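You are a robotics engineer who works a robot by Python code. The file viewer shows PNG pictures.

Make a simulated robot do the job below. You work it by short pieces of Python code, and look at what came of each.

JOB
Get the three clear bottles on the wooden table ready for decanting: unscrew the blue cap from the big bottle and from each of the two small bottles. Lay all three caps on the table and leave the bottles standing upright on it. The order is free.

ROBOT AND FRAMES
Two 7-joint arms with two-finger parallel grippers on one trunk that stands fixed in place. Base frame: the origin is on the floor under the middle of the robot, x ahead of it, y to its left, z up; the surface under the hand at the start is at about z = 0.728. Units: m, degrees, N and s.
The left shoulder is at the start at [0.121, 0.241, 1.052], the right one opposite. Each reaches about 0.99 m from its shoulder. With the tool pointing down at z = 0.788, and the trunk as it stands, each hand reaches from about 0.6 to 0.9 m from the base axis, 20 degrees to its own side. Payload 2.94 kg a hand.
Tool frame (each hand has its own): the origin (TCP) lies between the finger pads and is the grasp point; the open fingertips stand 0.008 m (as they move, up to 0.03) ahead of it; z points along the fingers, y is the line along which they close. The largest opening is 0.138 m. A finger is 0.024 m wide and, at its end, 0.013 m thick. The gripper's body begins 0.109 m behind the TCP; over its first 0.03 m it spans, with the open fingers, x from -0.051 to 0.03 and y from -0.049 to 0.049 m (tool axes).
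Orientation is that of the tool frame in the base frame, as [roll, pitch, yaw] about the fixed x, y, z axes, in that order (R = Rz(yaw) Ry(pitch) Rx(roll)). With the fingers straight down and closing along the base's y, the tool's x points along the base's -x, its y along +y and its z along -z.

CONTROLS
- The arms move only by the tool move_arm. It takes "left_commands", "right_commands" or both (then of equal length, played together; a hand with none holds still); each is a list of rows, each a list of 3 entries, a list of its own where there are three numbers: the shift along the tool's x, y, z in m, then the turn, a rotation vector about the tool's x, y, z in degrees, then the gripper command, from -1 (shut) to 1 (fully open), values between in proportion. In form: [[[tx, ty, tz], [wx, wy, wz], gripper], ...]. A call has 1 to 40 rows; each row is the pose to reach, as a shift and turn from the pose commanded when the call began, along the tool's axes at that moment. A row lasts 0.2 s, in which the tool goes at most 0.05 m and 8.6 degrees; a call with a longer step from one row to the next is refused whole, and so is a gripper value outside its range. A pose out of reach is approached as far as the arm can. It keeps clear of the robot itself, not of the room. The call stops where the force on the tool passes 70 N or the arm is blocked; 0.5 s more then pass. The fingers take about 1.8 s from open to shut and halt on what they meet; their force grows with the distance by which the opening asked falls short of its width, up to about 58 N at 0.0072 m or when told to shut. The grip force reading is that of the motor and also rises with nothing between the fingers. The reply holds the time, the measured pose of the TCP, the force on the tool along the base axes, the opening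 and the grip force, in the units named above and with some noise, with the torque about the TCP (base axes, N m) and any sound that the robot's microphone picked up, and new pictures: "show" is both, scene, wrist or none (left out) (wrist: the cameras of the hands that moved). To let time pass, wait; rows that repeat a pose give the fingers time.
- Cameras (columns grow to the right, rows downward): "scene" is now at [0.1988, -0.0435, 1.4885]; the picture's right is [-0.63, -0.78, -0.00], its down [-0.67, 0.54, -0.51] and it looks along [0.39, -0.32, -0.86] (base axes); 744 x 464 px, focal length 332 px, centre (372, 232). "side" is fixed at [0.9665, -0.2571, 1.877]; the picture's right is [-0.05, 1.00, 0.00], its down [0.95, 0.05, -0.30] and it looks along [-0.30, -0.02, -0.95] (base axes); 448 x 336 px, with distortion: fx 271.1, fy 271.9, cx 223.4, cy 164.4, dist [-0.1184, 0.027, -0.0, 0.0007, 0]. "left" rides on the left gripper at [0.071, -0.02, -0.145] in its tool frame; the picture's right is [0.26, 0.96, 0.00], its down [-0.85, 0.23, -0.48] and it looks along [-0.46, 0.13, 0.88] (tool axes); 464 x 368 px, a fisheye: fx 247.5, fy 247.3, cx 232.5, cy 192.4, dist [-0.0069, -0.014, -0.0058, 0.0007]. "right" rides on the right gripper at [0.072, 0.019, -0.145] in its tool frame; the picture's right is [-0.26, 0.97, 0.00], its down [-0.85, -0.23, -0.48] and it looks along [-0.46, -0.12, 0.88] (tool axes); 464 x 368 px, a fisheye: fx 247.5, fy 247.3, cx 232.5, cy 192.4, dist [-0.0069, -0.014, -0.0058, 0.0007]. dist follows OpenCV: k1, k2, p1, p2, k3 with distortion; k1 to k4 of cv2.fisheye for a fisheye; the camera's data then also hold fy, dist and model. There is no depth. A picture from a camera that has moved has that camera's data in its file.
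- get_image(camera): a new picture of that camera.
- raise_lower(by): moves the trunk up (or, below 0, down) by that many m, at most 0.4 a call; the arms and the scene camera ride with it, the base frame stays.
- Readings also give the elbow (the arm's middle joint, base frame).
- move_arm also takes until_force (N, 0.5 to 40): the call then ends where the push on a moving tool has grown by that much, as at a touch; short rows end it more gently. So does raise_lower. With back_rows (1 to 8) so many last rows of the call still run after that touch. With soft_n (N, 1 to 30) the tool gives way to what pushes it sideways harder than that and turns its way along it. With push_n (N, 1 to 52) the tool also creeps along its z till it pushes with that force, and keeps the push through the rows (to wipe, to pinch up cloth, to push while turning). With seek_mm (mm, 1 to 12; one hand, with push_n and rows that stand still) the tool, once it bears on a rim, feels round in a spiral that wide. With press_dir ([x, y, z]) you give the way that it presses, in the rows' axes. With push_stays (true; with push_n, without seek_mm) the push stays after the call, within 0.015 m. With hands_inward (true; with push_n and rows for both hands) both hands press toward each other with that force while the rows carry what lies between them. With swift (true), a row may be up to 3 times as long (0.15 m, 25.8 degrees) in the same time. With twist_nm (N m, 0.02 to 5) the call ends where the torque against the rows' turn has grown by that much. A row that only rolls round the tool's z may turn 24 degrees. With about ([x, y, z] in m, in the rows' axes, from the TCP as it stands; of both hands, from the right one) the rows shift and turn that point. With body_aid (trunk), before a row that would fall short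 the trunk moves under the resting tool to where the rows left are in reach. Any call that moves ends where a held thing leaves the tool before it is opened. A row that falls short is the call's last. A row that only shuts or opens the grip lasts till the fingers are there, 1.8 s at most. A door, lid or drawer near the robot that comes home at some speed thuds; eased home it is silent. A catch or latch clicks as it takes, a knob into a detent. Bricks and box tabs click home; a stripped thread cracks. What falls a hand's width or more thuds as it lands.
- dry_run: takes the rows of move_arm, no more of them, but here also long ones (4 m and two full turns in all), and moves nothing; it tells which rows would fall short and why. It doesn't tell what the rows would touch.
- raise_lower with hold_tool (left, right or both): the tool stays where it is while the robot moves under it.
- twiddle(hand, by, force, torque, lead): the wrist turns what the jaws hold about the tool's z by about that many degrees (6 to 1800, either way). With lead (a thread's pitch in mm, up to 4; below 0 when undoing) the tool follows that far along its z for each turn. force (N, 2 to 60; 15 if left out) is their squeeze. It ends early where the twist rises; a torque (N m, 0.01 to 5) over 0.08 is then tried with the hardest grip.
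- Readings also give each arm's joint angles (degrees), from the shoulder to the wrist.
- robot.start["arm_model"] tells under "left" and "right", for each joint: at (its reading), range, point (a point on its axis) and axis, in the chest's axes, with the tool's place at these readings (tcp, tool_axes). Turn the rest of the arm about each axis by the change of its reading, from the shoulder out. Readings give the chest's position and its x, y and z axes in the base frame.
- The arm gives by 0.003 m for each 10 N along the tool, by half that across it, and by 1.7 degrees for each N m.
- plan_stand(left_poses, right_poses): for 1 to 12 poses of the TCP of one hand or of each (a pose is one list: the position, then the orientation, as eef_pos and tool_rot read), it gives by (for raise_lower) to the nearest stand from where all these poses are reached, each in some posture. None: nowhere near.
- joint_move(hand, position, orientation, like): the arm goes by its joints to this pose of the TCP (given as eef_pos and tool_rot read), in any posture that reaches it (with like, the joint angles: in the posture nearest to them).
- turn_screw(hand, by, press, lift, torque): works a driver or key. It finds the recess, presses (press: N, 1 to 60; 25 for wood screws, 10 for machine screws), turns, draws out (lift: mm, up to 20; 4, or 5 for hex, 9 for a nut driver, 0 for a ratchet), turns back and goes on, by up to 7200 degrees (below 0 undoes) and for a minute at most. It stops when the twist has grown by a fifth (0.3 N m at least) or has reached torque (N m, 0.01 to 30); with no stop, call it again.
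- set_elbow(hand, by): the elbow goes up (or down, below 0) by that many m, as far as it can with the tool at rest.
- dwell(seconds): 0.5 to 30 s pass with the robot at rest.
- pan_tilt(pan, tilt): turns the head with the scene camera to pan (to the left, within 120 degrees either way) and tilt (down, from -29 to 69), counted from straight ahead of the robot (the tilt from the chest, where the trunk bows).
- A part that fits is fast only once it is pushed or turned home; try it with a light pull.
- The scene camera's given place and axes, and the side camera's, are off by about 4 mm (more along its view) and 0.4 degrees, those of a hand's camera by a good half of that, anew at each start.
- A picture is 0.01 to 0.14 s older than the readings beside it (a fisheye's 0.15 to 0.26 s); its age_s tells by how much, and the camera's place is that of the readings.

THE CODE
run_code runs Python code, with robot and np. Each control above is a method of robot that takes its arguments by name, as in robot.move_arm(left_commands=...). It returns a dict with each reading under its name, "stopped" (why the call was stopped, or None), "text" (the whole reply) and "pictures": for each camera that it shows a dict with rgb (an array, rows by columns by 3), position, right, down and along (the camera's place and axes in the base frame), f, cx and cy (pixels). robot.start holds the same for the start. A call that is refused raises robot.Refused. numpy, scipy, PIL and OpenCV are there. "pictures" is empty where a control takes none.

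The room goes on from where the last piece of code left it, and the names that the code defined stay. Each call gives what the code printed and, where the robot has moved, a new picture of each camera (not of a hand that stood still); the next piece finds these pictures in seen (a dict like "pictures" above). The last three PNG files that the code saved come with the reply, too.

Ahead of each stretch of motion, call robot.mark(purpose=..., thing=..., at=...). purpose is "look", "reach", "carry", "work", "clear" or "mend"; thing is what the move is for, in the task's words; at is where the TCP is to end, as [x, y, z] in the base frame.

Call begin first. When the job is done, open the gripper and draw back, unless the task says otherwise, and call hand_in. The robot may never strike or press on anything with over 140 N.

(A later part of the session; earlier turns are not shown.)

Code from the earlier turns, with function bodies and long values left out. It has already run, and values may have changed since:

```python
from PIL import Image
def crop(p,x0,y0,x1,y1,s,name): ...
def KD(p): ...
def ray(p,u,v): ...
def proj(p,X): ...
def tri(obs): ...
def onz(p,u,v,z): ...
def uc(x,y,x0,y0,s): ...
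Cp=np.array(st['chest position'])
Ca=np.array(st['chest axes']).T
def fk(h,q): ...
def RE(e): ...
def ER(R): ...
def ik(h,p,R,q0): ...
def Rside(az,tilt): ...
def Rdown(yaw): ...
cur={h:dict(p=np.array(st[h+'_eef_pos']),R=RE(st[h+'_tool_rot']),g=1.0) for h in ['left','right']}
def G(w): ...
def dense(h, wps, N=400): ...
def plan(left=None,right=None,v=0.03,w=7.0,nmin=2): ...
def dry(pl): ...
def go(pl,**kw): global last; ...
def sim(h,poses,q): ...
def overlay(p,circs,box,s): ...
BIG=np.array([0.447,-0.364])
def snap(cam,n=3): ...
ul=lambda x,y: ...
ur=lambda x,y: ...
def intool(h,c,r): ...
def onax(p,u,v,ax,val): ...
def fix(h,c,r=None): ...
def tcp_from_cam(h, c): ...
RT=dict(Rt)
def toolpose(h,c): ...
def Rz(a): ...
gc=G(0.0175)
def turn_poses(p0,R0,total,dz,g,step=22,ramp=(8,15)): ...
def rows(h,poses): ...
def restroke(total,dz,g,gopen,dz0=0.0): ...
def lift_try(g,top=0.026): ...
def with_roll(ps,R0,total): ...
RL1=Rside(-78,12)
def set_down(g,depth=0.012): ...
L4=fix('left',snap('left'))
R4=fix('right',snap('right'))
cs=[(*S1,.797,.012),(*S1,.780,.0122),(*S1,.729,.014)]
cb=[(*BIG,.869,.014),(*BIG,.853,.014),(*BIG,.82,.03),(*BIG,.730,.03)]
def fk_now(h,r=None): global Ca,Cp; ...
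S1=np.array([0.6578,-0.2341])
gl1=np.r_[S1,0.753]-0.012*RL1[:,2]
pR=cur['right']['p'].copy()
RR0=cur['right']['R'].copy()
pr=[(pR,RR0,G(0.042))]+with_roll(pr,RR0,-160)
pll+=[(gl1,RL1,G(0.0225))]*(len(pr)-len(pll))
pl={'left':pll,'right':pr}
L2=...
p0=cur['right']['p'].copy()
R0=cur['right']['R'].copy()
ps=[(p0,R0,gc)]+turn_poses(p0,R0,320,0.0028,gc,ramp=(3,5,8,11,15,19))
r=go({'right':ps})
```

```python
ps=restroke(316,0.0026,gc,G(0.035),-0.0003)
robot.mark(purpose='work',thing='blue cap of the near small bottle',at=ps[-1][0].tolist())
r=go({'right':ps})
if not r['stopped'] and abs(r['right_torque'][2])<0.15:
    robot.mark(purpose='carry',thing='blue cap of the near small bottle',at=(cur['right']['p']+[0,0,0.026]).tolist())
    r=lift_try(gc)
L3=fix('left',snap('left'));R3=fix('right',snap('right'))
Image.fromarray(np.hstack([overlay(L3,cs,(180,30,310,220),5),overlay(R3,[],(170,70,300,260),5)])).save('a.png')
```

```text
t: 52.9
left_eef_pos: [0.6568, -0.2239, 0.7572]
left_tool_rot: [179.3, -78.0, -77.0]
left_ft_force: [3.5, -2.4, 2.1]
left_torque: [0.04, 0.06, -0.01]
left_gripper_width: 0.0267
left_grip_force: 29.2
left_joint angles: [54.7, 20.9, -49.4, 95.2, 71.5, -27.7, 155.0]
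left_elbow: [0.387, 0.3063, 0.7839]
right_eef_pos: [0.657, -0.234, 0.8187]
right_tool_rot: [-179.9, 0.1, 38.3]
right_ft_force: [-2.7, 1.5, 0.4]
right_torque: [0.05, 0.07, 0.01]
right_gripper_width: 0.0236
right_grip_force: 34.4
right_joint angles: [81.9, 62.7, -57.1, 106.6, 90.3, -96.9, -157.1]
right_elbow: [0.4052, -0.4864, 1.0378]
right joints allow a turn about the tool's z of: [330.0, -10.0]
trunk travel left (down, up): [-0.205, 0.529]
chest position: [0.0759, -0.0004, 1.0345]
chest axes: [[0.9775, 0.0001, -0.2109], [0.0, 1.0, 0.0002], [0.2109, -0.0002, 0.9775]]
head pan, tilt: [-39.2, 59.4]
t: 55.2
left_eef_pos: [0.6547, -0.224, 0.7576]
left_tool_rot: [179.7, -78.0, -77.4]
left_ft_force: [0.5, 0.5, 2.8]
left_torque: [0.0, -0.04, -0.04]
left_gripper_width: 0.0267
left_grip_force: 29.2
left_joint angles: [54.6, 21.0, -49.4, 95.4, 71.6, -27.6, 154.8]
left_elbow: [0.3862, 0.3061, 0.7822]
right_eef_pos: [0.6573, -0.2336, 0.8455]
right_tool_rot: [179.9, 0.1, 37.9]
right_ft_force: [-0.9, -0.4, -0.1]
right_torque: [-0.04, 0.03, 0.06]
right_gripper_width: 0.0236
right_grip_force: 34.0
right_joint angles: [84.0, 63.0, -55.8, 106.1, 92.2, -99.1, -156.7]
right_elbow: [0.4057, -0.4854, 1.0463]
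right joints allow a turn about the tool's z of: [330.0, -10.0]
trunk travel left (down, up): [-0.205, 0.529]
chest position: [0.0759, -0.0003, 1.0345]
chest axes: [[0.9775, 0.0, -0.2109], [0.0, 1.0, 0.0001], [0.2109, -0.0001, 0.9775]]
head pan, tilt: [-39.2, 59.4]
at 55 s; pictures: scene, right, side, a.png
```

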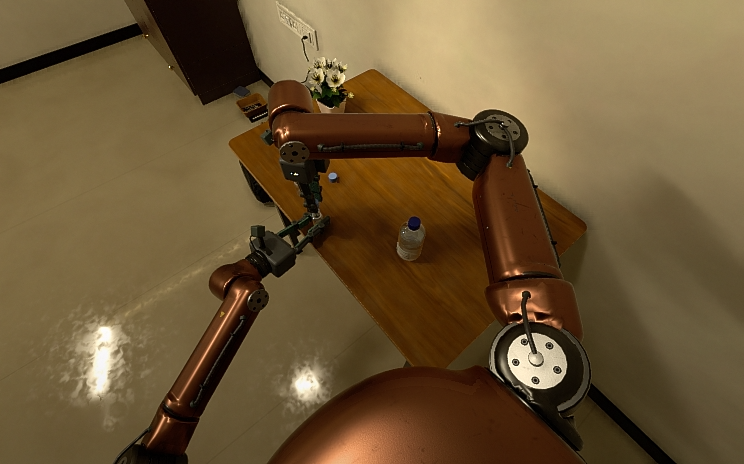

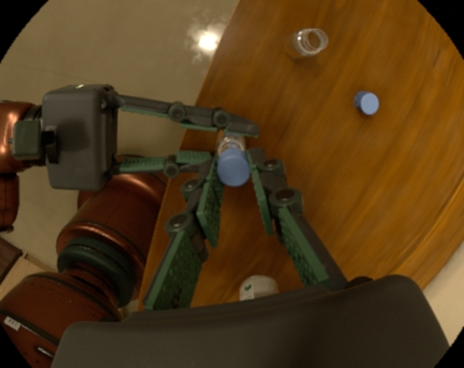

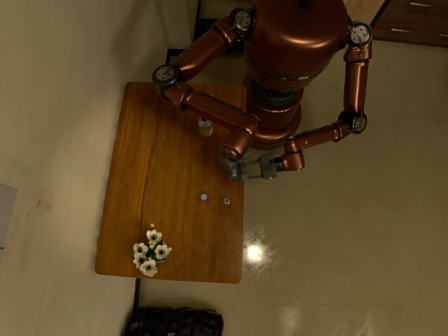

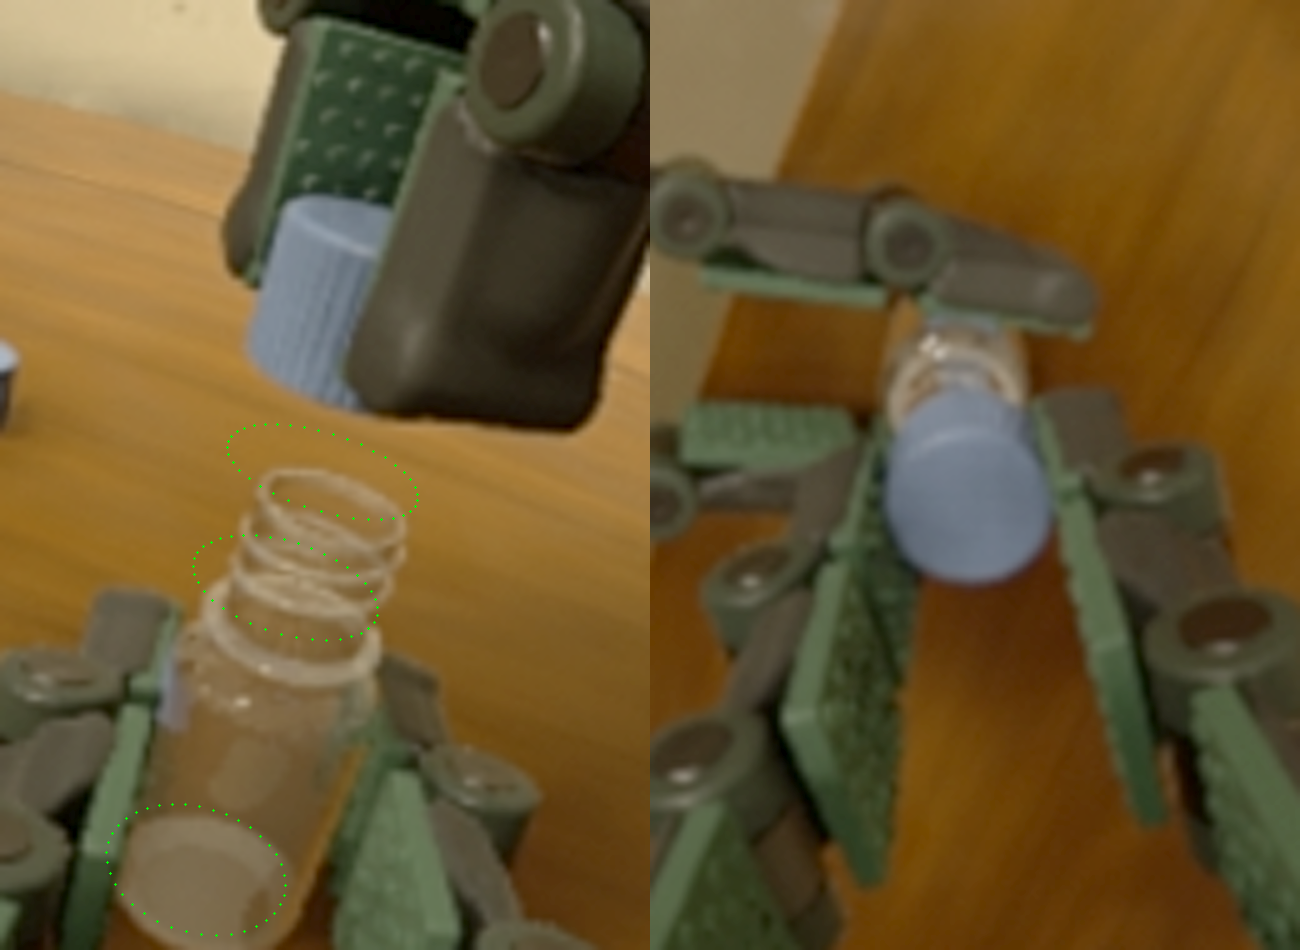

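```python
BIG=np.array([0.4475,-0.3645]); RLB=Rside(-95,12); glb=np.r_[BIG,0.792]-0.010*RLB[:,2]
C1=np.array([0.66,-0.345])
cur['left']['g']=G(0.058); pL=cur['left']['p'].copy(); pR=cur['right']['p'].copy()
pl=plan(left=[(pL-0.055*RL1[:,2],RL1,None),([0.585,-0.16,0.782],None,G(0.06)),([0.48,-0.20,0.805],None,None),(glb-0.08*RLB[:,2],RLB,G(0.10))],
        right=[([0.659,-0.302,0.841],None,None),(np.r_[C1,0.803],None,None),(np.r_[C1,0.770],None,gc)],v=0.024,nmin=18)
pl['left']=[(pL,RL1,G(0.058))]+pl['left']
pl['right']=[(pR,cur['right']['R'],gc)]+with_roll(pl['right'],cur['right']['R'],-142)
for a,b in zip(pl['left'],pl['right']): print(a[0],round(a[2],2),b[0])
r=dry(pl)
if 'every row is in reach' in r['text']:
    robot.mark(purpose='carry',thing='blue cap of the near small bottle',at=[*C1.tolist(),0.762])
    r=go(pl)
    if not r['stopped']: r=set_down(gc,0.014)
```

```text
roll step -8.402366863905325
[ 0.6554 -0.2226  0.7555] -0.16 [ 0.6578 -0.2341  0.8446]
[ 0.6552 -0.2144  0.7567] -0.16 [ 0.6579 -0.2386  0.8446]
[ 0.6536 -0.1978  0.7594] -0.15 [ 0.658  -0.2469  0.8445]
[ 0.6495 -0.1798  0.7631] -0.15 [ 0.6582 -0.2567  0.8442]
[ 0.6385 -0.1671  0.7694] -0.14 [ 0.6583 -0.2662  0.8439]
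[ 0.62   -0.1629  0.7743] -0.14 [ 0.6585 -0.2761  0.8433]
[ 0.6019 -0.1608  0.7783] -0.13 [ 0.6587 -0.2856  0.8426]
[ 0.583  -0.16    0.7825] -0.12 [ 0.6589 -0.2954  0.8417]
[ 0.5641 -0.1619  0.7868] -0.07 [ 0.6591 -0.3051  0.8404]
[ 0.5457 -0.1659  0.7909] -0.02 [ 0.6593 -0.3143  0.8371]
[ 0.5283 -0.1714  0.7946] 0.03 [ 0.6595 -0.3226  0.8323]
[ 0.5111 -0.1786  0.7983] 0.08 [ 0.6596 -0.3305  0.8263]
[ 0.4943 -0.188   0.8019] 0.14 [ 0.6598 -0.3373  0.8195]
[ 0.4802 -0.1997  0.8049] 0.21 [ 0.6599 -0.3427  0.8116]
[ 0.4701 -0.2156  0.8072] 0.28 [ 0.66   -0.345   0.8023]
[ 0.4629 -0.2337  0.8089] 0.34 [ 0.66   -0.345   0.7923]
[ 0.4582 -0.2521  0.81  ] 0.39 [ 0.66   -0.345   0.7826]
[ 0.4558 -0.2684  0.8105] 0.43 [ 0.66   -0.345   0.7744]
[ 0.4552 -0.2768  0.8107] 0.45 [ 0.66  -0.345  0.77 ]
every row is in reach
t: 60.3
left_eef_pos: [0.4555, -0.2785, 0.813]
left_tool_rot: [179.2, -77.8, -94.1]
left_ft_force: [0.7, 0.5, 0.2]
left_torque: [-0.02, -0.04, 0.0]
left_gripper_width: 0.0983
left_grip_force: 0.0
left_joint angles: [47.4, 14.6, -50.7, 116.6, 61.7, -43.8, 162.5]
left_elbow: [0.3433, 0.2759, 0.7362]
right_eef_pos: [0.6604, -0.3446, 0.7695]
right_tool_rot: [-179.8, -0.2, -103.9]
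right_ft_force: [0.2, -0.1, 0.0]
right_torque: [-0.01, 0.04, 0.01]
right_gripper_width: 0.0236
right_grip_force: 34.0
right_joint angles: [74.7, 72.1, -58.6, 104.0, 88.3, -89.5, -27.8]
right_elbow: [0.3534, -0.535, 1.0314]
left joints allow a turn about the tool's z of: [360.0, -20.0]
right joints allow a turn about the tool's z of: [200.0, -140.0]
trunk travel left (down, up): [-0.205, 0.529]
chest position: [0.0768, 0.0005, 1.0332]
chest axes: [[0.9774, 0.0001, -0.2116], [0.0, 1.0, 0.0003], [0.2116, -0.0003, 0.9774]]
head pan, tilt: [-39.2, 59.4]
t: 62.2
left_eef_pos: [0.4554, -0.2784, 0.8128]
left_tool_rot: [179.1, -77.8, -93.9]
left_ft_force: [0.4, -0.3, -1.0]
left_torque: [-0.02, -0.04, 0.03]
left_gripper_width: 0.0983
left_grip_force: 0.2
left_joint angles: [47.3, 14.6, -50.7, 116.6, 61.7, -43.8, 162.5]
left_elbow: [0.3421, 0.2772, 0.7393]
right_eef_pos: [0.6594, -0.3452, 0.762]
right_tool_rot: [-179.9, -0.1, -103.9]
right_ft_force: [0.4, 0.5, 1.7]
right_torque: [0.04, 0.01, 0.01]
right_gripper_width: 0.0236
right_grip_force: 34.4
right_joint angles: [73.9, 71.9, -58.8, 103.8, 87.7, -88.8, -28.0]
right_elbow: [0.3542, -0.5384, 1.0268]
right joints allow a turn about the tool's z of: [200.0, -140.0]
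trunk travel left (down, up): [-0.205, 0.53]
chest position: [0.0768, 0.0006, 1.0332]
chest axes: [[0.9774, 0.0001, -0.2116], [0.0, 1.0, 0.0002], [0.2116, -0.0002, 0.9774]]
head pan, tilt: [-39.2, 59.4]
stopped in row 7 (right hand): the force on the tool changed by as much as was asked; the commanded pose now lies on the row's line, as far along as the tool got
at 62 s; pictures: scene, right, left, side
```

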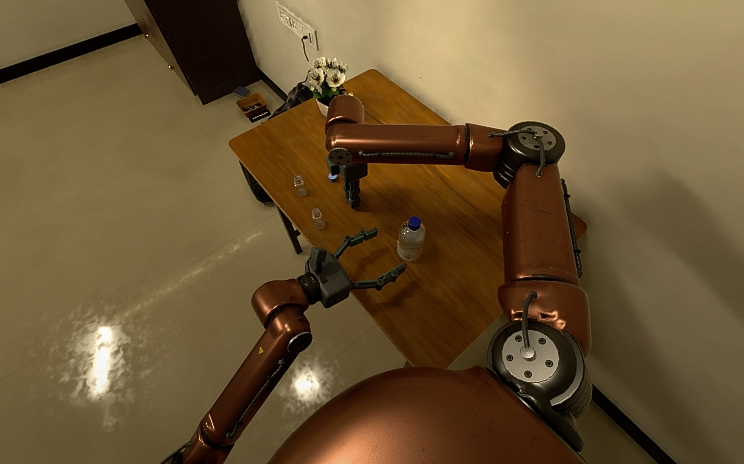

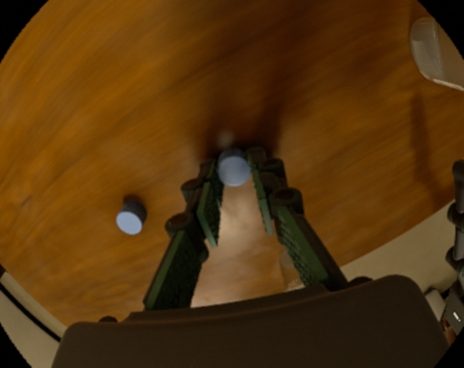

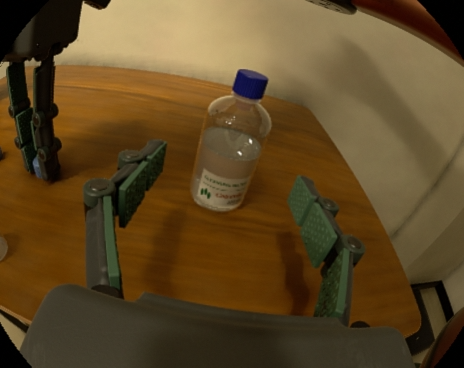

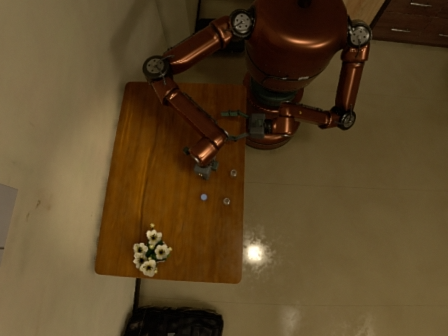

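```python
L5=fix('left',snap('left'))
cb=[(*BIG,.869,.014),(*BIG,.853,.014),(*BIG,.82,.0305),(*BIG,.730,.03)]
Image.fromarray(overlay(L5,cb,(175,55,295,220),6)).save('a.png')
def capcen(p,box):
    x0,y0,x1,y1=box; im=p['rgb'][y0:y1,x0:x1].astype(int)
    m=(im[...,2]>im[...,0]+3)&(im[...,2]>im[...,1]+8)
    ys,xs=np.nonzero(m); return xs.mean()+x0,ys.mean()+y0
a=capcen(L5,(220,55,280,110));b=capcen(L4,(400,90,435,125));c=capcen(L2,(428,100,464,140))
print(tri([(L5,*a),(L4,*b),(L2,*c)]))
print(fk_now('left'),cur['left']['p'],toolpose('left',L5)[0],fk_now('right'),cur['right']['p'])
```

```text
(array([ 0.4492, -0.3622,  0.8594]), [array([0. , 0.3]), array([0.1, 0. ]), array([-0.1, -0.2])])
[ 0.456  -0.2779  0.8123] [ 0.4552 -0.2768  0.8107] [ 0.4559 -0.2794  0.8137] [ 0.6596 -0.344   0.7611] [ 0.66  -0.345  0.762]
at 62 s; pictures: a.png
```

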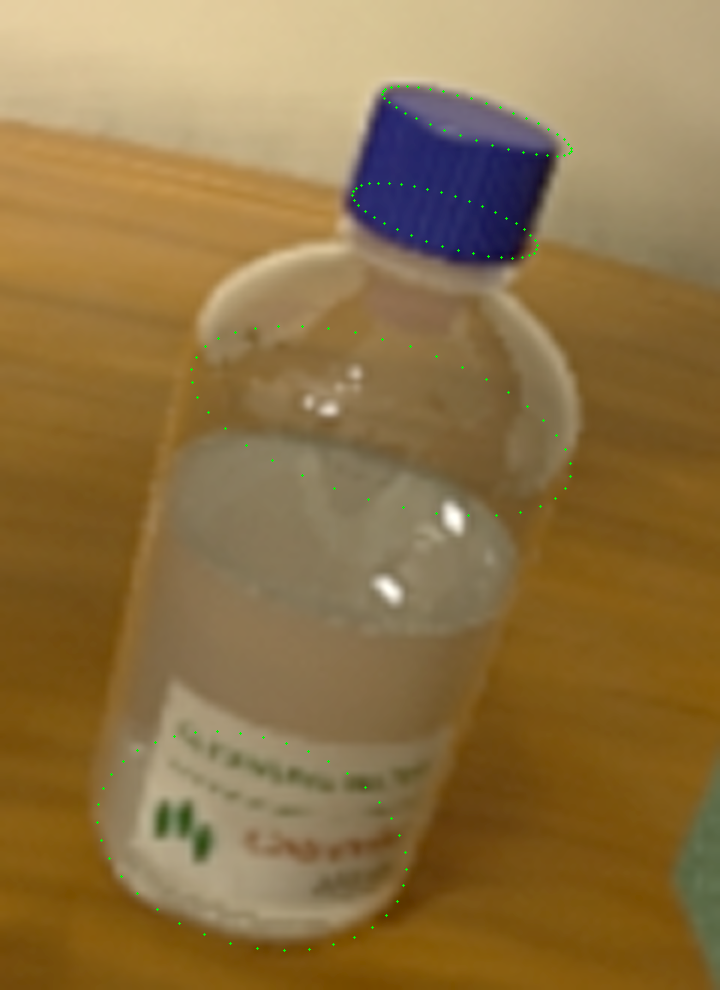

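```python
BIG=np.array([0.4483,-0.363]); glb=np.r_[BIG,0.792]-0.010*RLB[:,2]
pR=cur['right']['p'].copy(); RR0=cur['right']['R'].copy(); cur['right']['g']=G(0.045)
def mk(roll):
    pr=plan(right=[(pR+[-0.004,0,0.04],None,None),([0.555,-0.355,0.915],None,None),(np.r_[BIG+[0.002,0],0.918],None,None),(np.r_[BIG,0.8835],None,None)],nmin=int(np.ceil(abs(roll)/8.5+1.1)))['right']
    pr=[(pR,RR0,G(0.045))]+with_roll(pr,RR0,roll)
    pll=[(cur['left']['p'],RLB,G(0.10))]+plan(left=[(glb,RLB,G(0.084))],nmin=11)['left']
    pll+=[(glb,RLB,G(0.084))]
    pll+=[(glb,RLB,G(0.0555))]*(len(pr)-len(pll))
    return {'left':pll,'right':pr}
for roll in (-170,-180,-190,-200):
    pl=mk(roll); print(roll); r=dry(pl)
    p,R,g=pl['right'][-1]
    r=dry({'right':pl['right']+[(p,R@Rz(-a),g) for a in range(40,321,40)]})
q=sim('right',mk(-180)['right'],last['right_joint angles'])
```

```text
roll step -8.133971291866029
-170
every row is in reach
every row is in reach
roll step -8.219178082191778
-180
every row is in reach
every row is in reach
roll step -8.296943231441048
-190
every row is in reach
every row is in reach
roll step -8.368200836820083
-200
right hand would fall short: row 25, 26 (row 25: joint 7 at its end (1 is at the shoulder); short by 0.005 m and 4.0 degrees; another posture of the arm reaches the last pose; with body_aid the robot looks for a place from which the rows are in reach)
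right hand would fall short: row 25, 26 (row 25: joint 7 at its end (1 is at the shoulder); short by 0.005 m and 4.0 degrees; another posture of the arm reaches the last pose; with body_aid the robot looks for a place from which the rows are in reach)
roll step -8.219178082191778
[ 0.66  -0.345  0.762] [ 74.  72. -59. 104.  88. -89. -28.] [ 0.356 -0.535  1.027] 0.0
[ 0.66  -0.345  0.769] [ 74.  72. -58. 104.  88. -89. -25.] [ 0.356 -0.536  1.03 ] 0.0
[ 0.659 -0.345  0.783] [ 75.  73. -58. 104.  90. -91. -16.] [ 0.355 -0.536  1.036] 0.0
[ 0.657 -0.345  0.798] [ 76.  73. -57. 105.  91. -92.  -8.] [ 0.354 -0.537  1.043] 0.0
[ 0.653 -0.345  0.813] [ 77.  74. -56. 105.  92. -93.   1.] [ 0.352 -0.539  1.05 ] 0.0
[ 0.648 -0.346  0.828] [ 78.  75. -56. 106.  93. -94.   9.] [ 0.348 -0.541  1.058] 0.0
[ 0.641 -0.346  0.842] [ 79.  77. -55. 107.  95. -95.  18.] [ 0.343 -0.544  1.065] 0.0
[ 0.632 -0.347  0.855] [ 80.  78. -55. 109.  96. -96.  27.] [ 0.337 -0.548  1.072] 0.0
[ 0.623 -0.348  0.868] [ 81.  80. -54. 110.  98. -97.  36.] [ 0.331 -0.552  1.08 ] 0.0
[ 0.613 -0.349  0.88 ] [ 82.  81. -53. 112. 100. -97.  45.] [ 0.323 -0.556  1.088] 0.0
[ 0.602 -0.35   0.891] [ 82.  83. -53. 114. 101. -98.  54.] [ 0.315 -0.56   1.095] 0.0
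[ 0.589 -0.352  0.901] [ 83.  85. -52. 116. 103. -98.  62.] [ 0.305 -0.564  1.103] 0.0
[ 0.576 -0.353  0.909] [ 83.  87. -52. 118. 105. -98.  71.] [ 0.295 -0.569  1.11 ] 0.0
[ 0.561 -0.354  0.914] [ 84.  89. -52. 120. 106. -98.  80.] [ 0.282 -0.573  1.117] 0.0
[ 0.546 -0.356  0.916] [ 84.  91. -52. 123. 108. -97.  89.] [ 0.269 -0.578  1.123] 0.0
[ 0.53  -0.357  0.916] [ 83.  94. -52. 126. 109. -96.  98.] [ 0.254 -0.583  1.129] 0.0
[ 0.514 -0.358  0.917] [ 83.  96. -51. 128. 110. -95. 106.] [ 0.24  -0.586  1.135] 0.0
[ 0.499 -0.36   0.917] [ 83.  99. -51. 131. 112. -93. 115.] [ 0.226 -0.589  1.141] 0.0
[ 0.483 -0.361  0.917] [ 83. 101. -51. 133. 113. -92. 123.] [ 0.21  -0.592  1.148] 0.0
[ 0.468 -0.362  0.918] [ 84. 104. -51. 136. 114. -91. 131.] [ 0.195 -0.593  1.154] 0.0
[ 0.452 -0.363  0.918] [ 84. 106. -51. 138. 116. -90. 139.] [ 0.179 -0.594  1.16 ] 0.0
[ 0.449 -0.363  0.904] [ 82. 107. -52. 139. 114. -88. 148.] [ 0.176 -0.595  1.159] 0.0
[ 0.448 -0.363  0.891] [ 81. 107. -53. 140. 112. -86. 156.] [ 0.176 -0.596  1.158] 0.0
[ 0.448 -0.363  0.884] [ 80. 107. -54. 141. 111. -85. 160.] [ 0.176 -0.596  1.156] 0.0
at 62 s; pictures: scene, side
```

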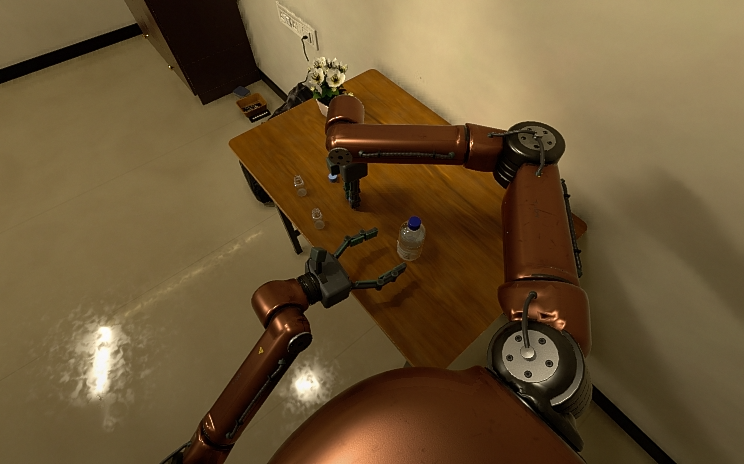

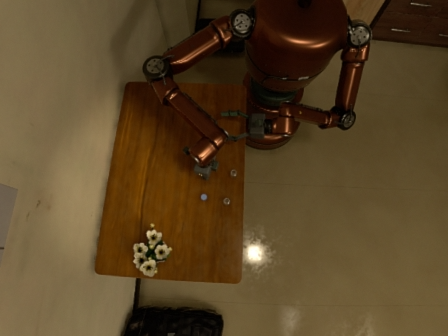

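```python
pl=mk(-183)
robot.mark(purpose='reach',thing='big bottle and its blue cap',at=[*BIG.tolist(),0.8835])
r=go(pl)
L6=fix('left',snap('left'));R6=fix('right',snap('right'))
Rv=dict(RT);Rv['rgb']=R6['rgb']
cb=[(*BIG,.868,.0138),(*BIG,.851,.0138)]
Image.fromarray(np.hstack([overlay(L6,cb,(205,10,315,140),6),overlay(Rv,[(0,0,0.016,.0136),(0,0,0.033,.0136)],(185,110,295,240),6)])).save('a.png')
```

```text
roll step -8.35616438356164
t: 67.9
left_eef_pos: [0.4499, -0.3565, 0.7975]
left_tool_rot: [178.5, -77.8, -93.4]
left_ft_force: [-0.1, 0.9, 1.2]
left_torque: [0.0, -0.01, -0.03]
left_gripper_width: 0.0598
left_grip_force: 32.7
left_joint angles: [47.4, 2.5, -52.0, 105.5, 56.5, -44.3, 159.6]
left_elbow: [0.3255, 0.1992, 0.7295]
right_eef_pos: [0.4478, -0.362, 0.8838]
right_tool_rot: [179.9, -0.2, 73.3]
right_ft_force: [0.8, -0.2, 0.1]
right_torque: [-0.01, -0.01, 0.0]
right_gripper_width: 0.045
right_grip_force: 0.2
right_joint angles: [77.5, 106.8, -50.6, 140.8, 111.3, -85.5, 163.0]
right_elbow: [0.177, -0.5962, 1.1564]
left joints allow a turn about the tool's z of: [360.0, -20.0]
right joints allow a turn about the tool's z of: [0.0, -330.0]
trunk travel left (down, up): [-0.205, 0.53]
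chest position: [0.0766, 0.0005, 1.0335]
chest axes: [[0.9774, 0.0, -0.2112], [0.0, 1.0, 0.0003], [0.2112, -0.0003, 0.9774]]
head pan, tilt: [-39.2, 59.4]
at 68 s; pictures: scene, right, left, side, a.png
```

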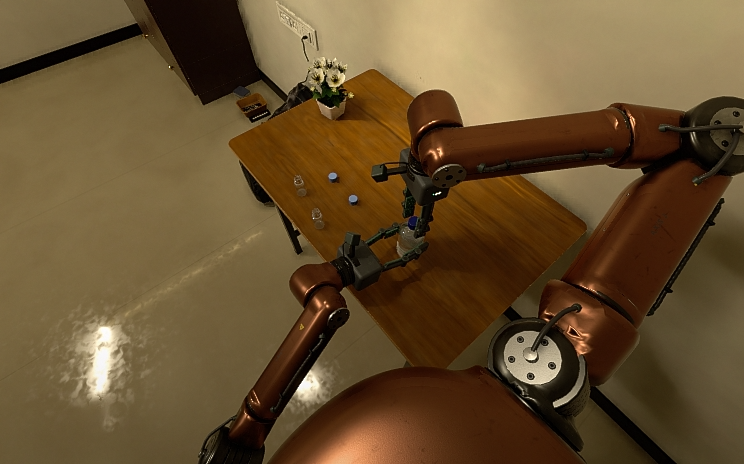

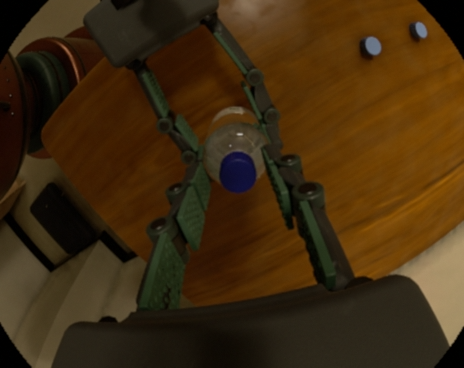

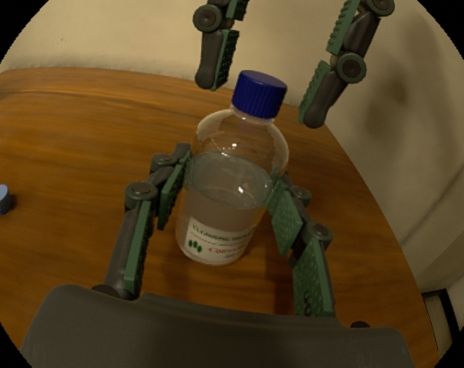

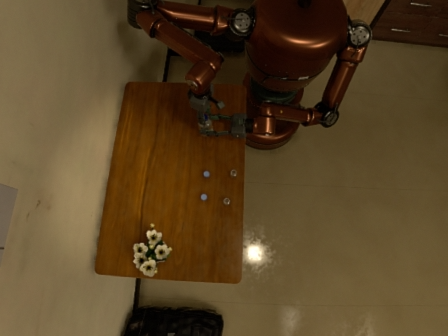

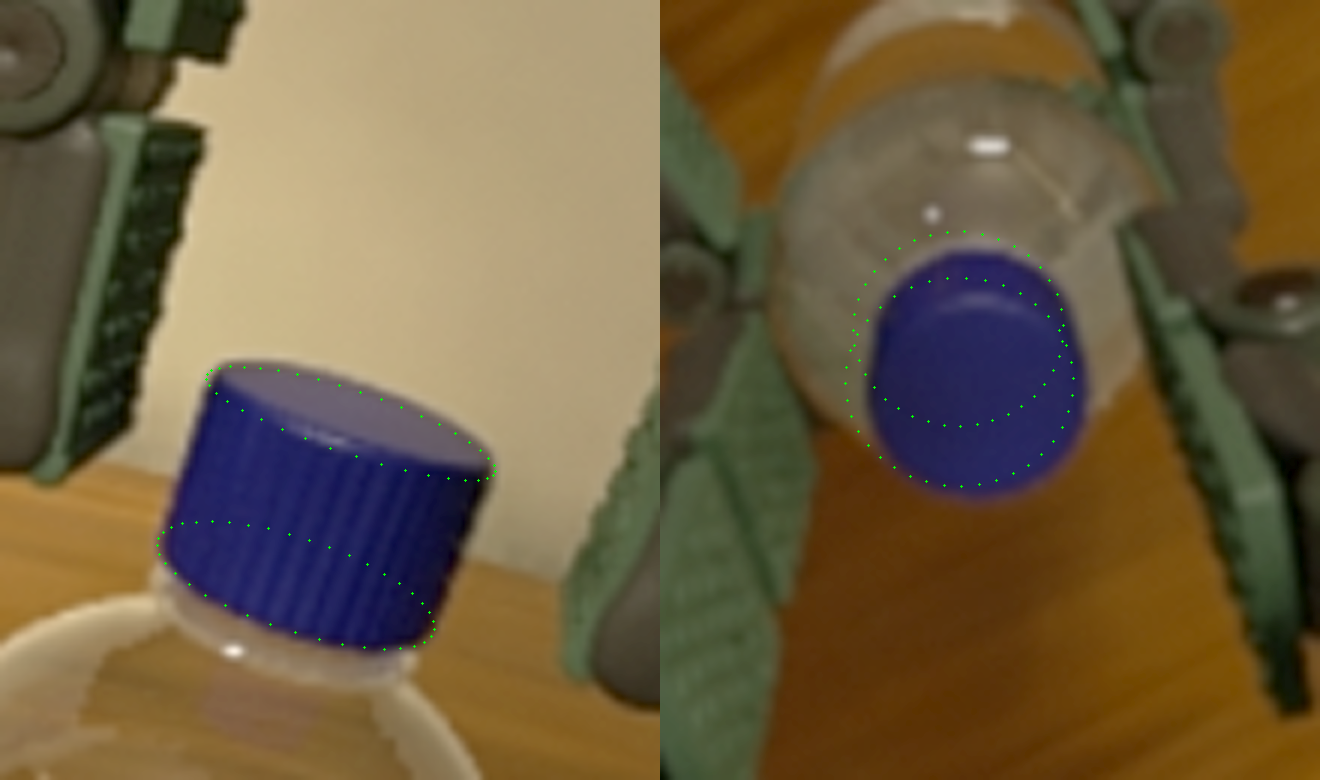

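```python
ul=lambda x,y:uc(x,y,205,10,6); ur=lambda x,y:uc(x,y,185,110,6)
top=tri([(L6,*ul(351,417)),(R6,*ur(317,396))]);f1=tri([(L6,*ul(58,481)),(R6,*ur(458,220))]);f2=tri([(L6,*ul(574,676)),(R6,*ur(93,315))])
print(top,f1,f2)
p,R=toolpose('right',R6)
print(R.T@(top[0]-p),R.T@(f1[0]-p),R.T@(f2[0]-p))
```

```text
(array([ 0.449 , -0.3642,  0.8678]), [array([-1.3, -0.2]), array([-0.9,  0.4])]) (array([ 0.4735, -0.3575,  0.8568]), [array([-1.3, -0.2]), array([-0.8,  0.5])]) (array([ 0.4278, -0.3441,  0.856 ]), [array([-2.4, -0.5]), array([-1.6,  0.5])])
[-0.0021  0.001   0.016 ] [0.0113 0.0226 0.0271] [ 0.0109 -0.0251  0.028 ]
at 68 s; pictures: none, as the robot has not moved
```

```python
R0=cur['right']['R'].copy(); p0=cur['right']['p']+R0@[-0.0019,0.002,0.001]; gb=G(0.0185)
ps=[(p0,R0,G(0.04)),(p0,R0,gb)]+turn_poses(p0,R0,322,0.0028,gb,ramp=(3,5,8,11,15,19))
r=dry({'right':ps})
robot.mark(purpose='work',thing='blue cap of the big bottle',at=ps[-1][0].tolist())
r=go({'right':ps})
L7=fix('left',snap('left'))
Image.fromarray(np.hstack([overlay(L6,cb,(160,40,320,280),4),overlay(L7,cb,(160,40,320,280),4)])).save('a.png')
```

```text
every row is in reach
t: 73.3
left_eef_pos: [0.4502, -0.3567, 0.7975]
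left_tool_rot: [178.4, -77.7, -93.0]
left_ft_force: [0.0, -0.6, 1.5]
left_torque: [0.04, 0.02, 0.04]
left_gripper_width: 0.0598
left_grip_force: 32.5
left_joint angles: [47.4, 2.4, -52.0, 105.6, 56.3, -44.4, 159.8]
left_elbow: [0.327, 0.2001, 0.7299]
right_eef_pos: [0.4496, -0.3648, 0.8857]
right_tool_rot: [-179.8, -0.2, 34.9]
right_ft_force: [0.2, 0.9, -1.5]
right_torque: [0.01, 0.01, -0.04]
right_gripper_width: 0.0269
right_grip_force: 54.7
right_joint angles: [73.9, 106.8, -46.7, 140.2, 111.6, -85.9, -159.4]
right_elbow: [0.1748, -0.5979, 1.1525]
right joints allow a turn about the tool's z of: [330.0, -10.0]
trunk travel left (down, up): [-0.205, 0.53]
chest position: [0.0768, 0.0005, 1.0332]
chest axes: [[0.9774, 0.0001, -0.2116], [0.0, 1.0, 0.0003], [0.2116, -0.0003, 0.9774]]
head pan, tilt: [-39.2, 59.4]
at 73 s; pictures: scene, right, side, a.png
```

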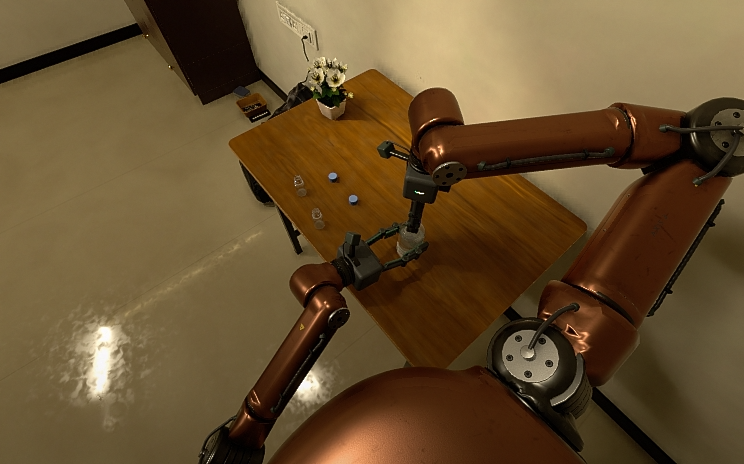

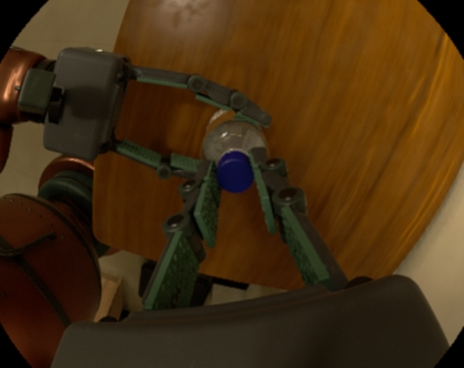

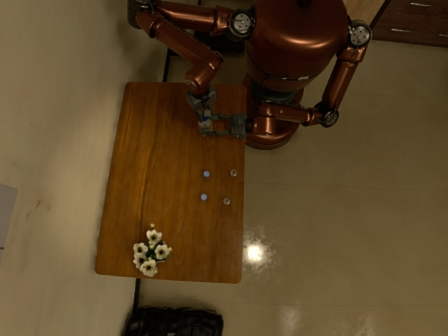

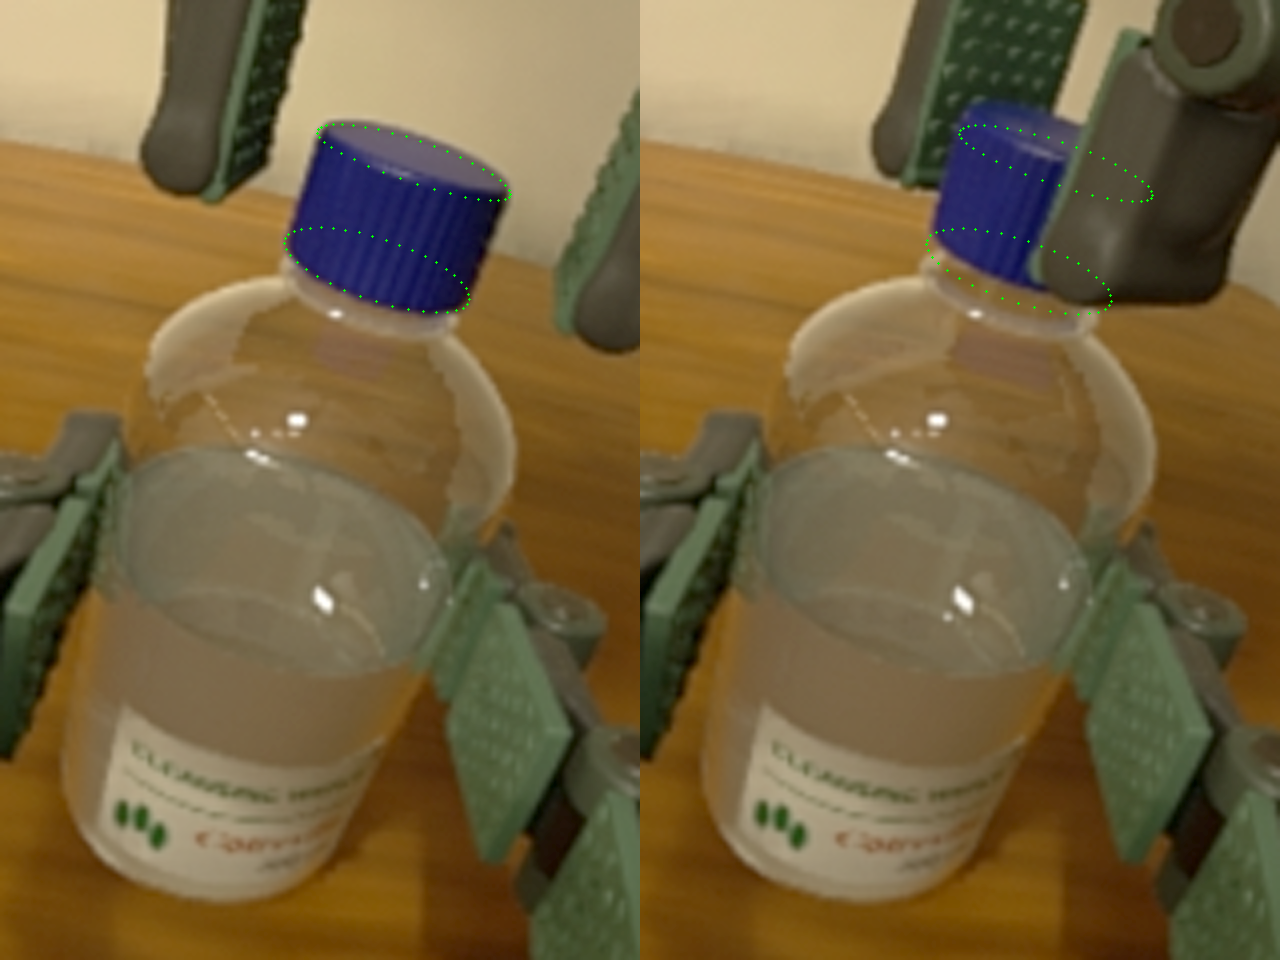

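```python
pz=cur['right']['p'].copy()
r=lift_try(gb)
print(pz,cur['right']['p'],fk_now('right'))
```

```text
t: 74.6
left_eef_pos: [0.4499, -0.357, 0.7976]
left_tool_rot: [178.0, -77.7, -92.9]
left_ft_force: [0.3, 0.3, -0.3]
left_torque: [-0.01, -0.01, 0.02]
left_gripper_width: 0.0598
left_grip_force: 32.5
left_joint angles: [47.4, 2.4, -52.0, 105.5, 56.3, -44.4, 159.8]
left_elbow: [0.327, 0.2001, 0.7299]
right_eef_pos: [0.4494, -0.3651, 0.8857]
right_tool_rot: [-179.8, -0.2, 34.9]
right_ft_force: [-0.8, 0.1, -2.4]
right_torque: [0.06, 0.04, -0.05]
right_gripper_width: 0.0269
right_grip_force: 54.9
right_joint angles: [73.8, 106.9, -46.6, 140.2, 111.6, -85.9, -159.3]
right_elbow: [0.1748, -0.5979, 1.1525]
right joints allow a turn about the tool's z of: [330.0, -10.0]
trunk travel left (down, up): [-0.204, 0.53]
chest position: [0.0768, 0.0004, 1.0332]
chest axes: [[0.9774, 0.0001, -0.2116], [0.0, 1.0, 0.0004], [0.2116, -0.0004, 0.9774]]
head pan, tilt: [-39.2, 59.4]
stopped in row 4 (right hand): the force on the tool changed by as much as was asked; the commanded pose now lies on the row's line, as far along as the tool got
[ 0.4497 -0.3654  0.8853] [ 0.4497 -0.3654  0.8857] [ 0.4492 -0.3645  0.8853]
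at 75 s; pictures: scene, side
```

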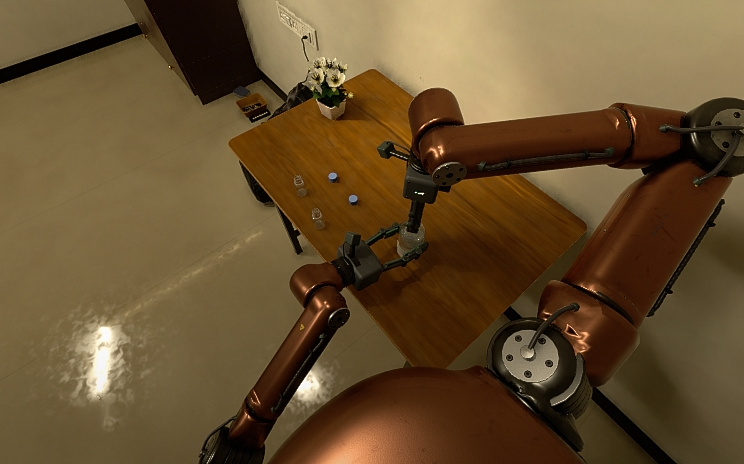

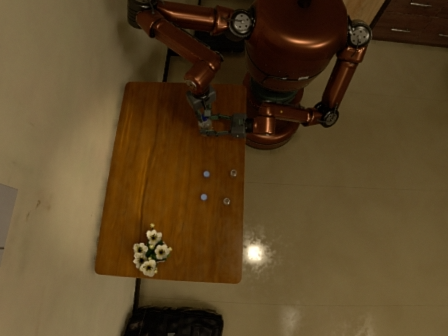

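```python
gb=G(0.0205)
ps=restroke(318,0.0026,gb,G(0.038),-0.001)
robot.mark(purpose='work',thing='blue cap of the big bottle',at=ps[-1][0].tolist())
r=go({'right':ps})
if not r['stopped'] and abs(r['right_torque'][2])<0.15:
    robot.mark(purpose='carry',thing='blue cap of the big bottle',at=(cur['right']['p']+[0,0,0.026]).tolist())
    r=lift_try(gb)
L8=fix('left',snap('left'));R8=fix('right',snap('right'))
Image.fromarray(np.hstack([overlay(L8,[],(190,0,330,190),5),overlay(R8,[],(170,70,300,260),5)])).save('a.png')
```

```text
t: 83.6
left_eef_pos: [0.4505, -0.3566, 0.7968]
left_tool_rot: [178.7, -77.7, -93.5]
left_ft_force: [-0.4, 0.2, -1.8]
left_torque: [0.0, -0.06, 0.04]
left_gripper_width: 0.0598
left_grip_force: 33.1
left_joint angles: [47.5, 2.4, -52.0, 105.5, 56.3, -44.4, 159.7]
left_elbow: [0.3302, 0.1987, 0.7298]
right_eef_pos: [0.4484, -0.3655, 0.8867]
right_tool_rot: [-180.0, 0.0, 35.0]
right_ft_force: [1.0, 0.3, 0.7]
right_torque: [0.04, -0.02, -0.03]
right_gripper_width: 0.027
right_grip_force: 43.0
right_joint angles: [73.8, 106.7, -46.2, 140.2, 111.7, -86.4, -159.1]
right_elbow: [0.1754, -0.5978, 1.1535]
right joints allow a turn about the tool's z of: [330.0, -10.0]
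trunk travel left (down, up): [-0.204, 0.53]
chest position: [0.077, 0.0003, 1.033]
chest axes: [[0.9773, 0.0001, -0.2119], [0.0, 1.0, 0.0005], [0.2119, -0.0005, 0.9773]]
head pan, tilt: [-39.2, 59.4]
t: 85.7
left_eef_pos: [0.4507, -0.3566, 0.7967]
left_tool_rot: [178.2, -77.8, -93.0]
left_ft_force: [0.3, -0.7, -1.9]
left_torque: [0.04, -0.02, 0.01]
left_gripper_width: 0.0598
left_grip_force: 32.6
left_joint angles: [47.5, 2.3, -51.9, 105.5, 56.4, -44.4, 159.7]
left_elbow: [0.3302, 0.1987, 0.7298]
right_eef_pos: [0.449, -0.3653, 0.914]
right_tool_rot: [-180.0, 0.0, 35.0]
right_ft_force: [0.6, 0.2, 0.6]
right_torque: [0.0, 0.02, -0.04]
right_gripper_width: 0.027
right_grip_force: 42.1
right_joint angles: [76.2, 106.8, -43.8, 138.6, 115.4, -89.9, -159.4]
right_elbow: [0.1757, -0.5976, 1.1567]
right joints allow a turn about the tool's z of: [330.0, -10.0]
trunk travel left (down, up): [-0.204, 0.53]
chest position: [0.077, 0.0003, 1.033]
chest axes: [[0.9773, 0.0001, -0.2119], [0.0, 1.0, 0.0005], [0.2119, -0.0005, 0.9773]]
head pan, tilt: [-39.2, 59.4]
at 86 s; pictures: scene, right, side, a.png
```

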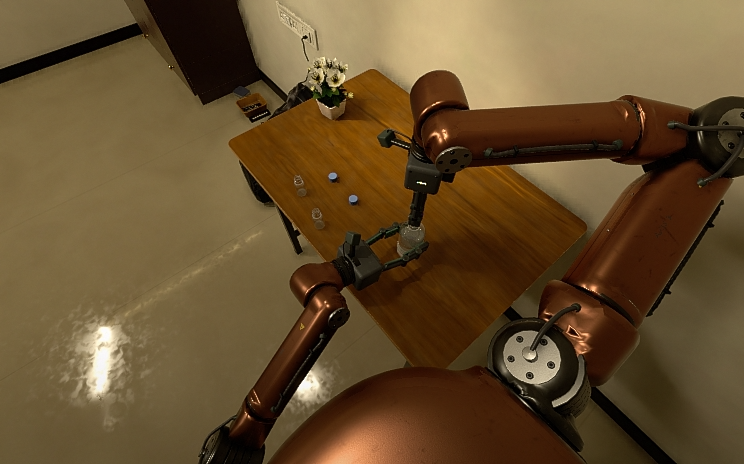

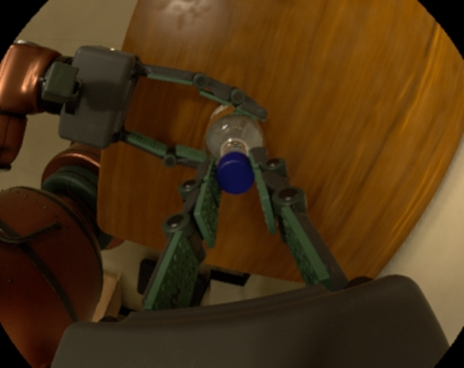

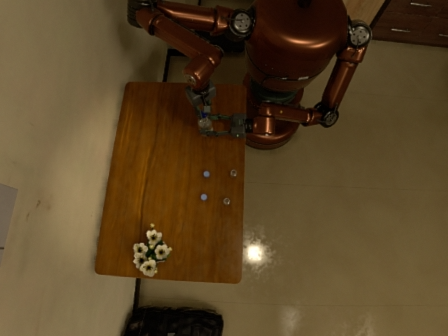

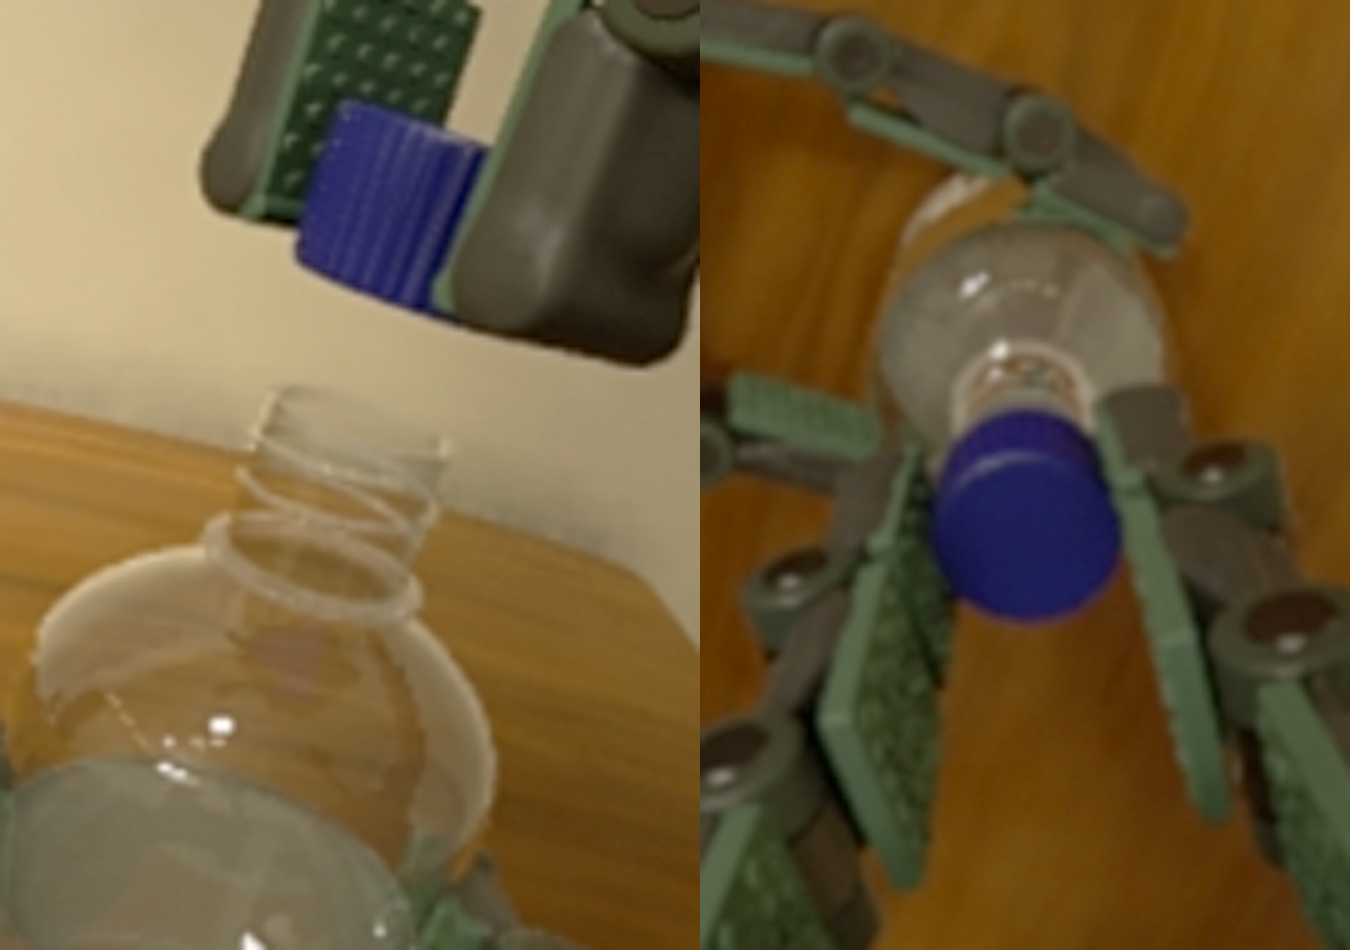

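```python
C3=np.array([0.575,-0.392])
pL=cur['left']['p'].copy(); pR=cur['right']['p'].copy(); gL=cur['left']['g']
pL2=pL-[0,0,0.001]
cur['left']['p']=pL2; cur['left']['g']=G(0.092)
pl=plan(left=[(pL2-0.09*RLB[:,2],RLB,None),(pL2-0.19*RLB[:,2]+[0,0,0.02],RLB,G(0.11))],
        right=[([0.53,-0.383,0.895],None,None),(np.r_[C3,0.82],None,None),(np.r_[C3,0.768],None,gb)],v=0.022)
cur['left']['p']=pL
RR0=cur['right']['R'].copy()
pl['left']=[(pL2,RLB,gL),(pL2,RLB,G(0.092))]+pl['left']
pl['right']=[(pR,RR0,gb)]*2+with_roll(pl['right'],RR0,-35)
r=dry(pl)
if 'every row is in reach' in r['text']:
    robot.mark(purpose='carry',thing='blue cap of the big bottle',at=[*C3.tolist(),0.76])
    r=go(pl)
    if not r['stopped']: r=set_down(gb,0.014)
```

```text
roll step -3.211009174311927
every row is in reach
t: 89.7
left_eef_pos: [0.4657, -0.171, 0.8559]
left_tool_rot: [178.6, -77.6, -93.6]
left_ft_force: [-0.2, 0.4, -0.4]
left_torque: [0.02, -0.02, -0.02]
left_gripper_width: 0.1097
left_grip_force: 0.1
left_joint angles: [42.0, 23.6, -36.4, 128.9, 73.6, -54.4, 159.9]
left_elbow: [0.3218, 0.3448, 0.7383]
right_eef_pos: [0.5738, -0.3912, 0.7674]
right_tool_rot: [179.9, 0.1, 0.2]
right_ft_force: [-0.4, 0.7, 0.3]
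right_torque: [0.0, -0.01, -0.02]
right_gripper_width: 0.027
right_grip_force: 43.0
right_joint angles: [66.2, 87.0, -55.4, 119.3, 91.2, -83.7, -131.2]
right_elbow: [0.2735, -0.5857, 1.0621]
left joints allow a turn about the tool's z of: [360.0, -20.0]
right joints allow a turn about the tool's z of: [300.0, -40.0]
trunk travel left (down, up): [-0.204, 0.53]
chest position: [0.0769, 0.0005, 1.0329]
chest axes: [[0.9773, 0.0001, -0.212], [0.0, 1.0, 0.0003], [0.212, -0.0003, 0.9773]]
head pan, tilt: [-39.2, 59.4]
t: 91.7
left_eef_pos: [0.4655, -0.1712, 0.8557]
left_tool_rot: [178.5, -77.5, -93.5]
left_ft_force: [0.9, 0.7, -0.2]
left_torque: [0.02, -0.01, -0.01]
left_gripper_width: 0.1097
left_grip_force: 0.0
left_joint angles: [42.0, 23.5, -36.4, 128.9, 73.6, -54.4, 159.9]
left_elbow: [0.3218, 0.3448, 0.7383]
right_eef_pos: [0.5746, -0.3922, 0.7589]
right_tool_rot: [179.9, 0.1, 0.2]
right_ft_force: [0.9, 0.7, 1.5]
right_torque: [0.05, 0.02, -0.02]
right_gripper_width: 0.027
right_grip_force: 42.6
right_joint angles: [65.5, 86.6, -55.7, 119.1, 90.4, -83.0, -131.2]
right_elbow: [0.2742, -0.5864, 1.0588]
right joints allow a turn about the tool's z of: [300.0, -40.0]
trunk travel left (down, up): [-0.204, 0.53]
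chest position: [0.0769, 0.0006, 1.0329]
chest axes: [[0.9773, 0.0, -0.212], [0.0, 1.0, 0.0002], [0.212, -0.0002, 0.9773]]
head pan, tilt: [-39.2, 59.4]
stopped in row 7 (right hand): the force on the tool changed by as much as was asked; the commanded pose now lies on the row's line, as far along as the tool got
at 92 s; pictures: scene, right, left, side
```

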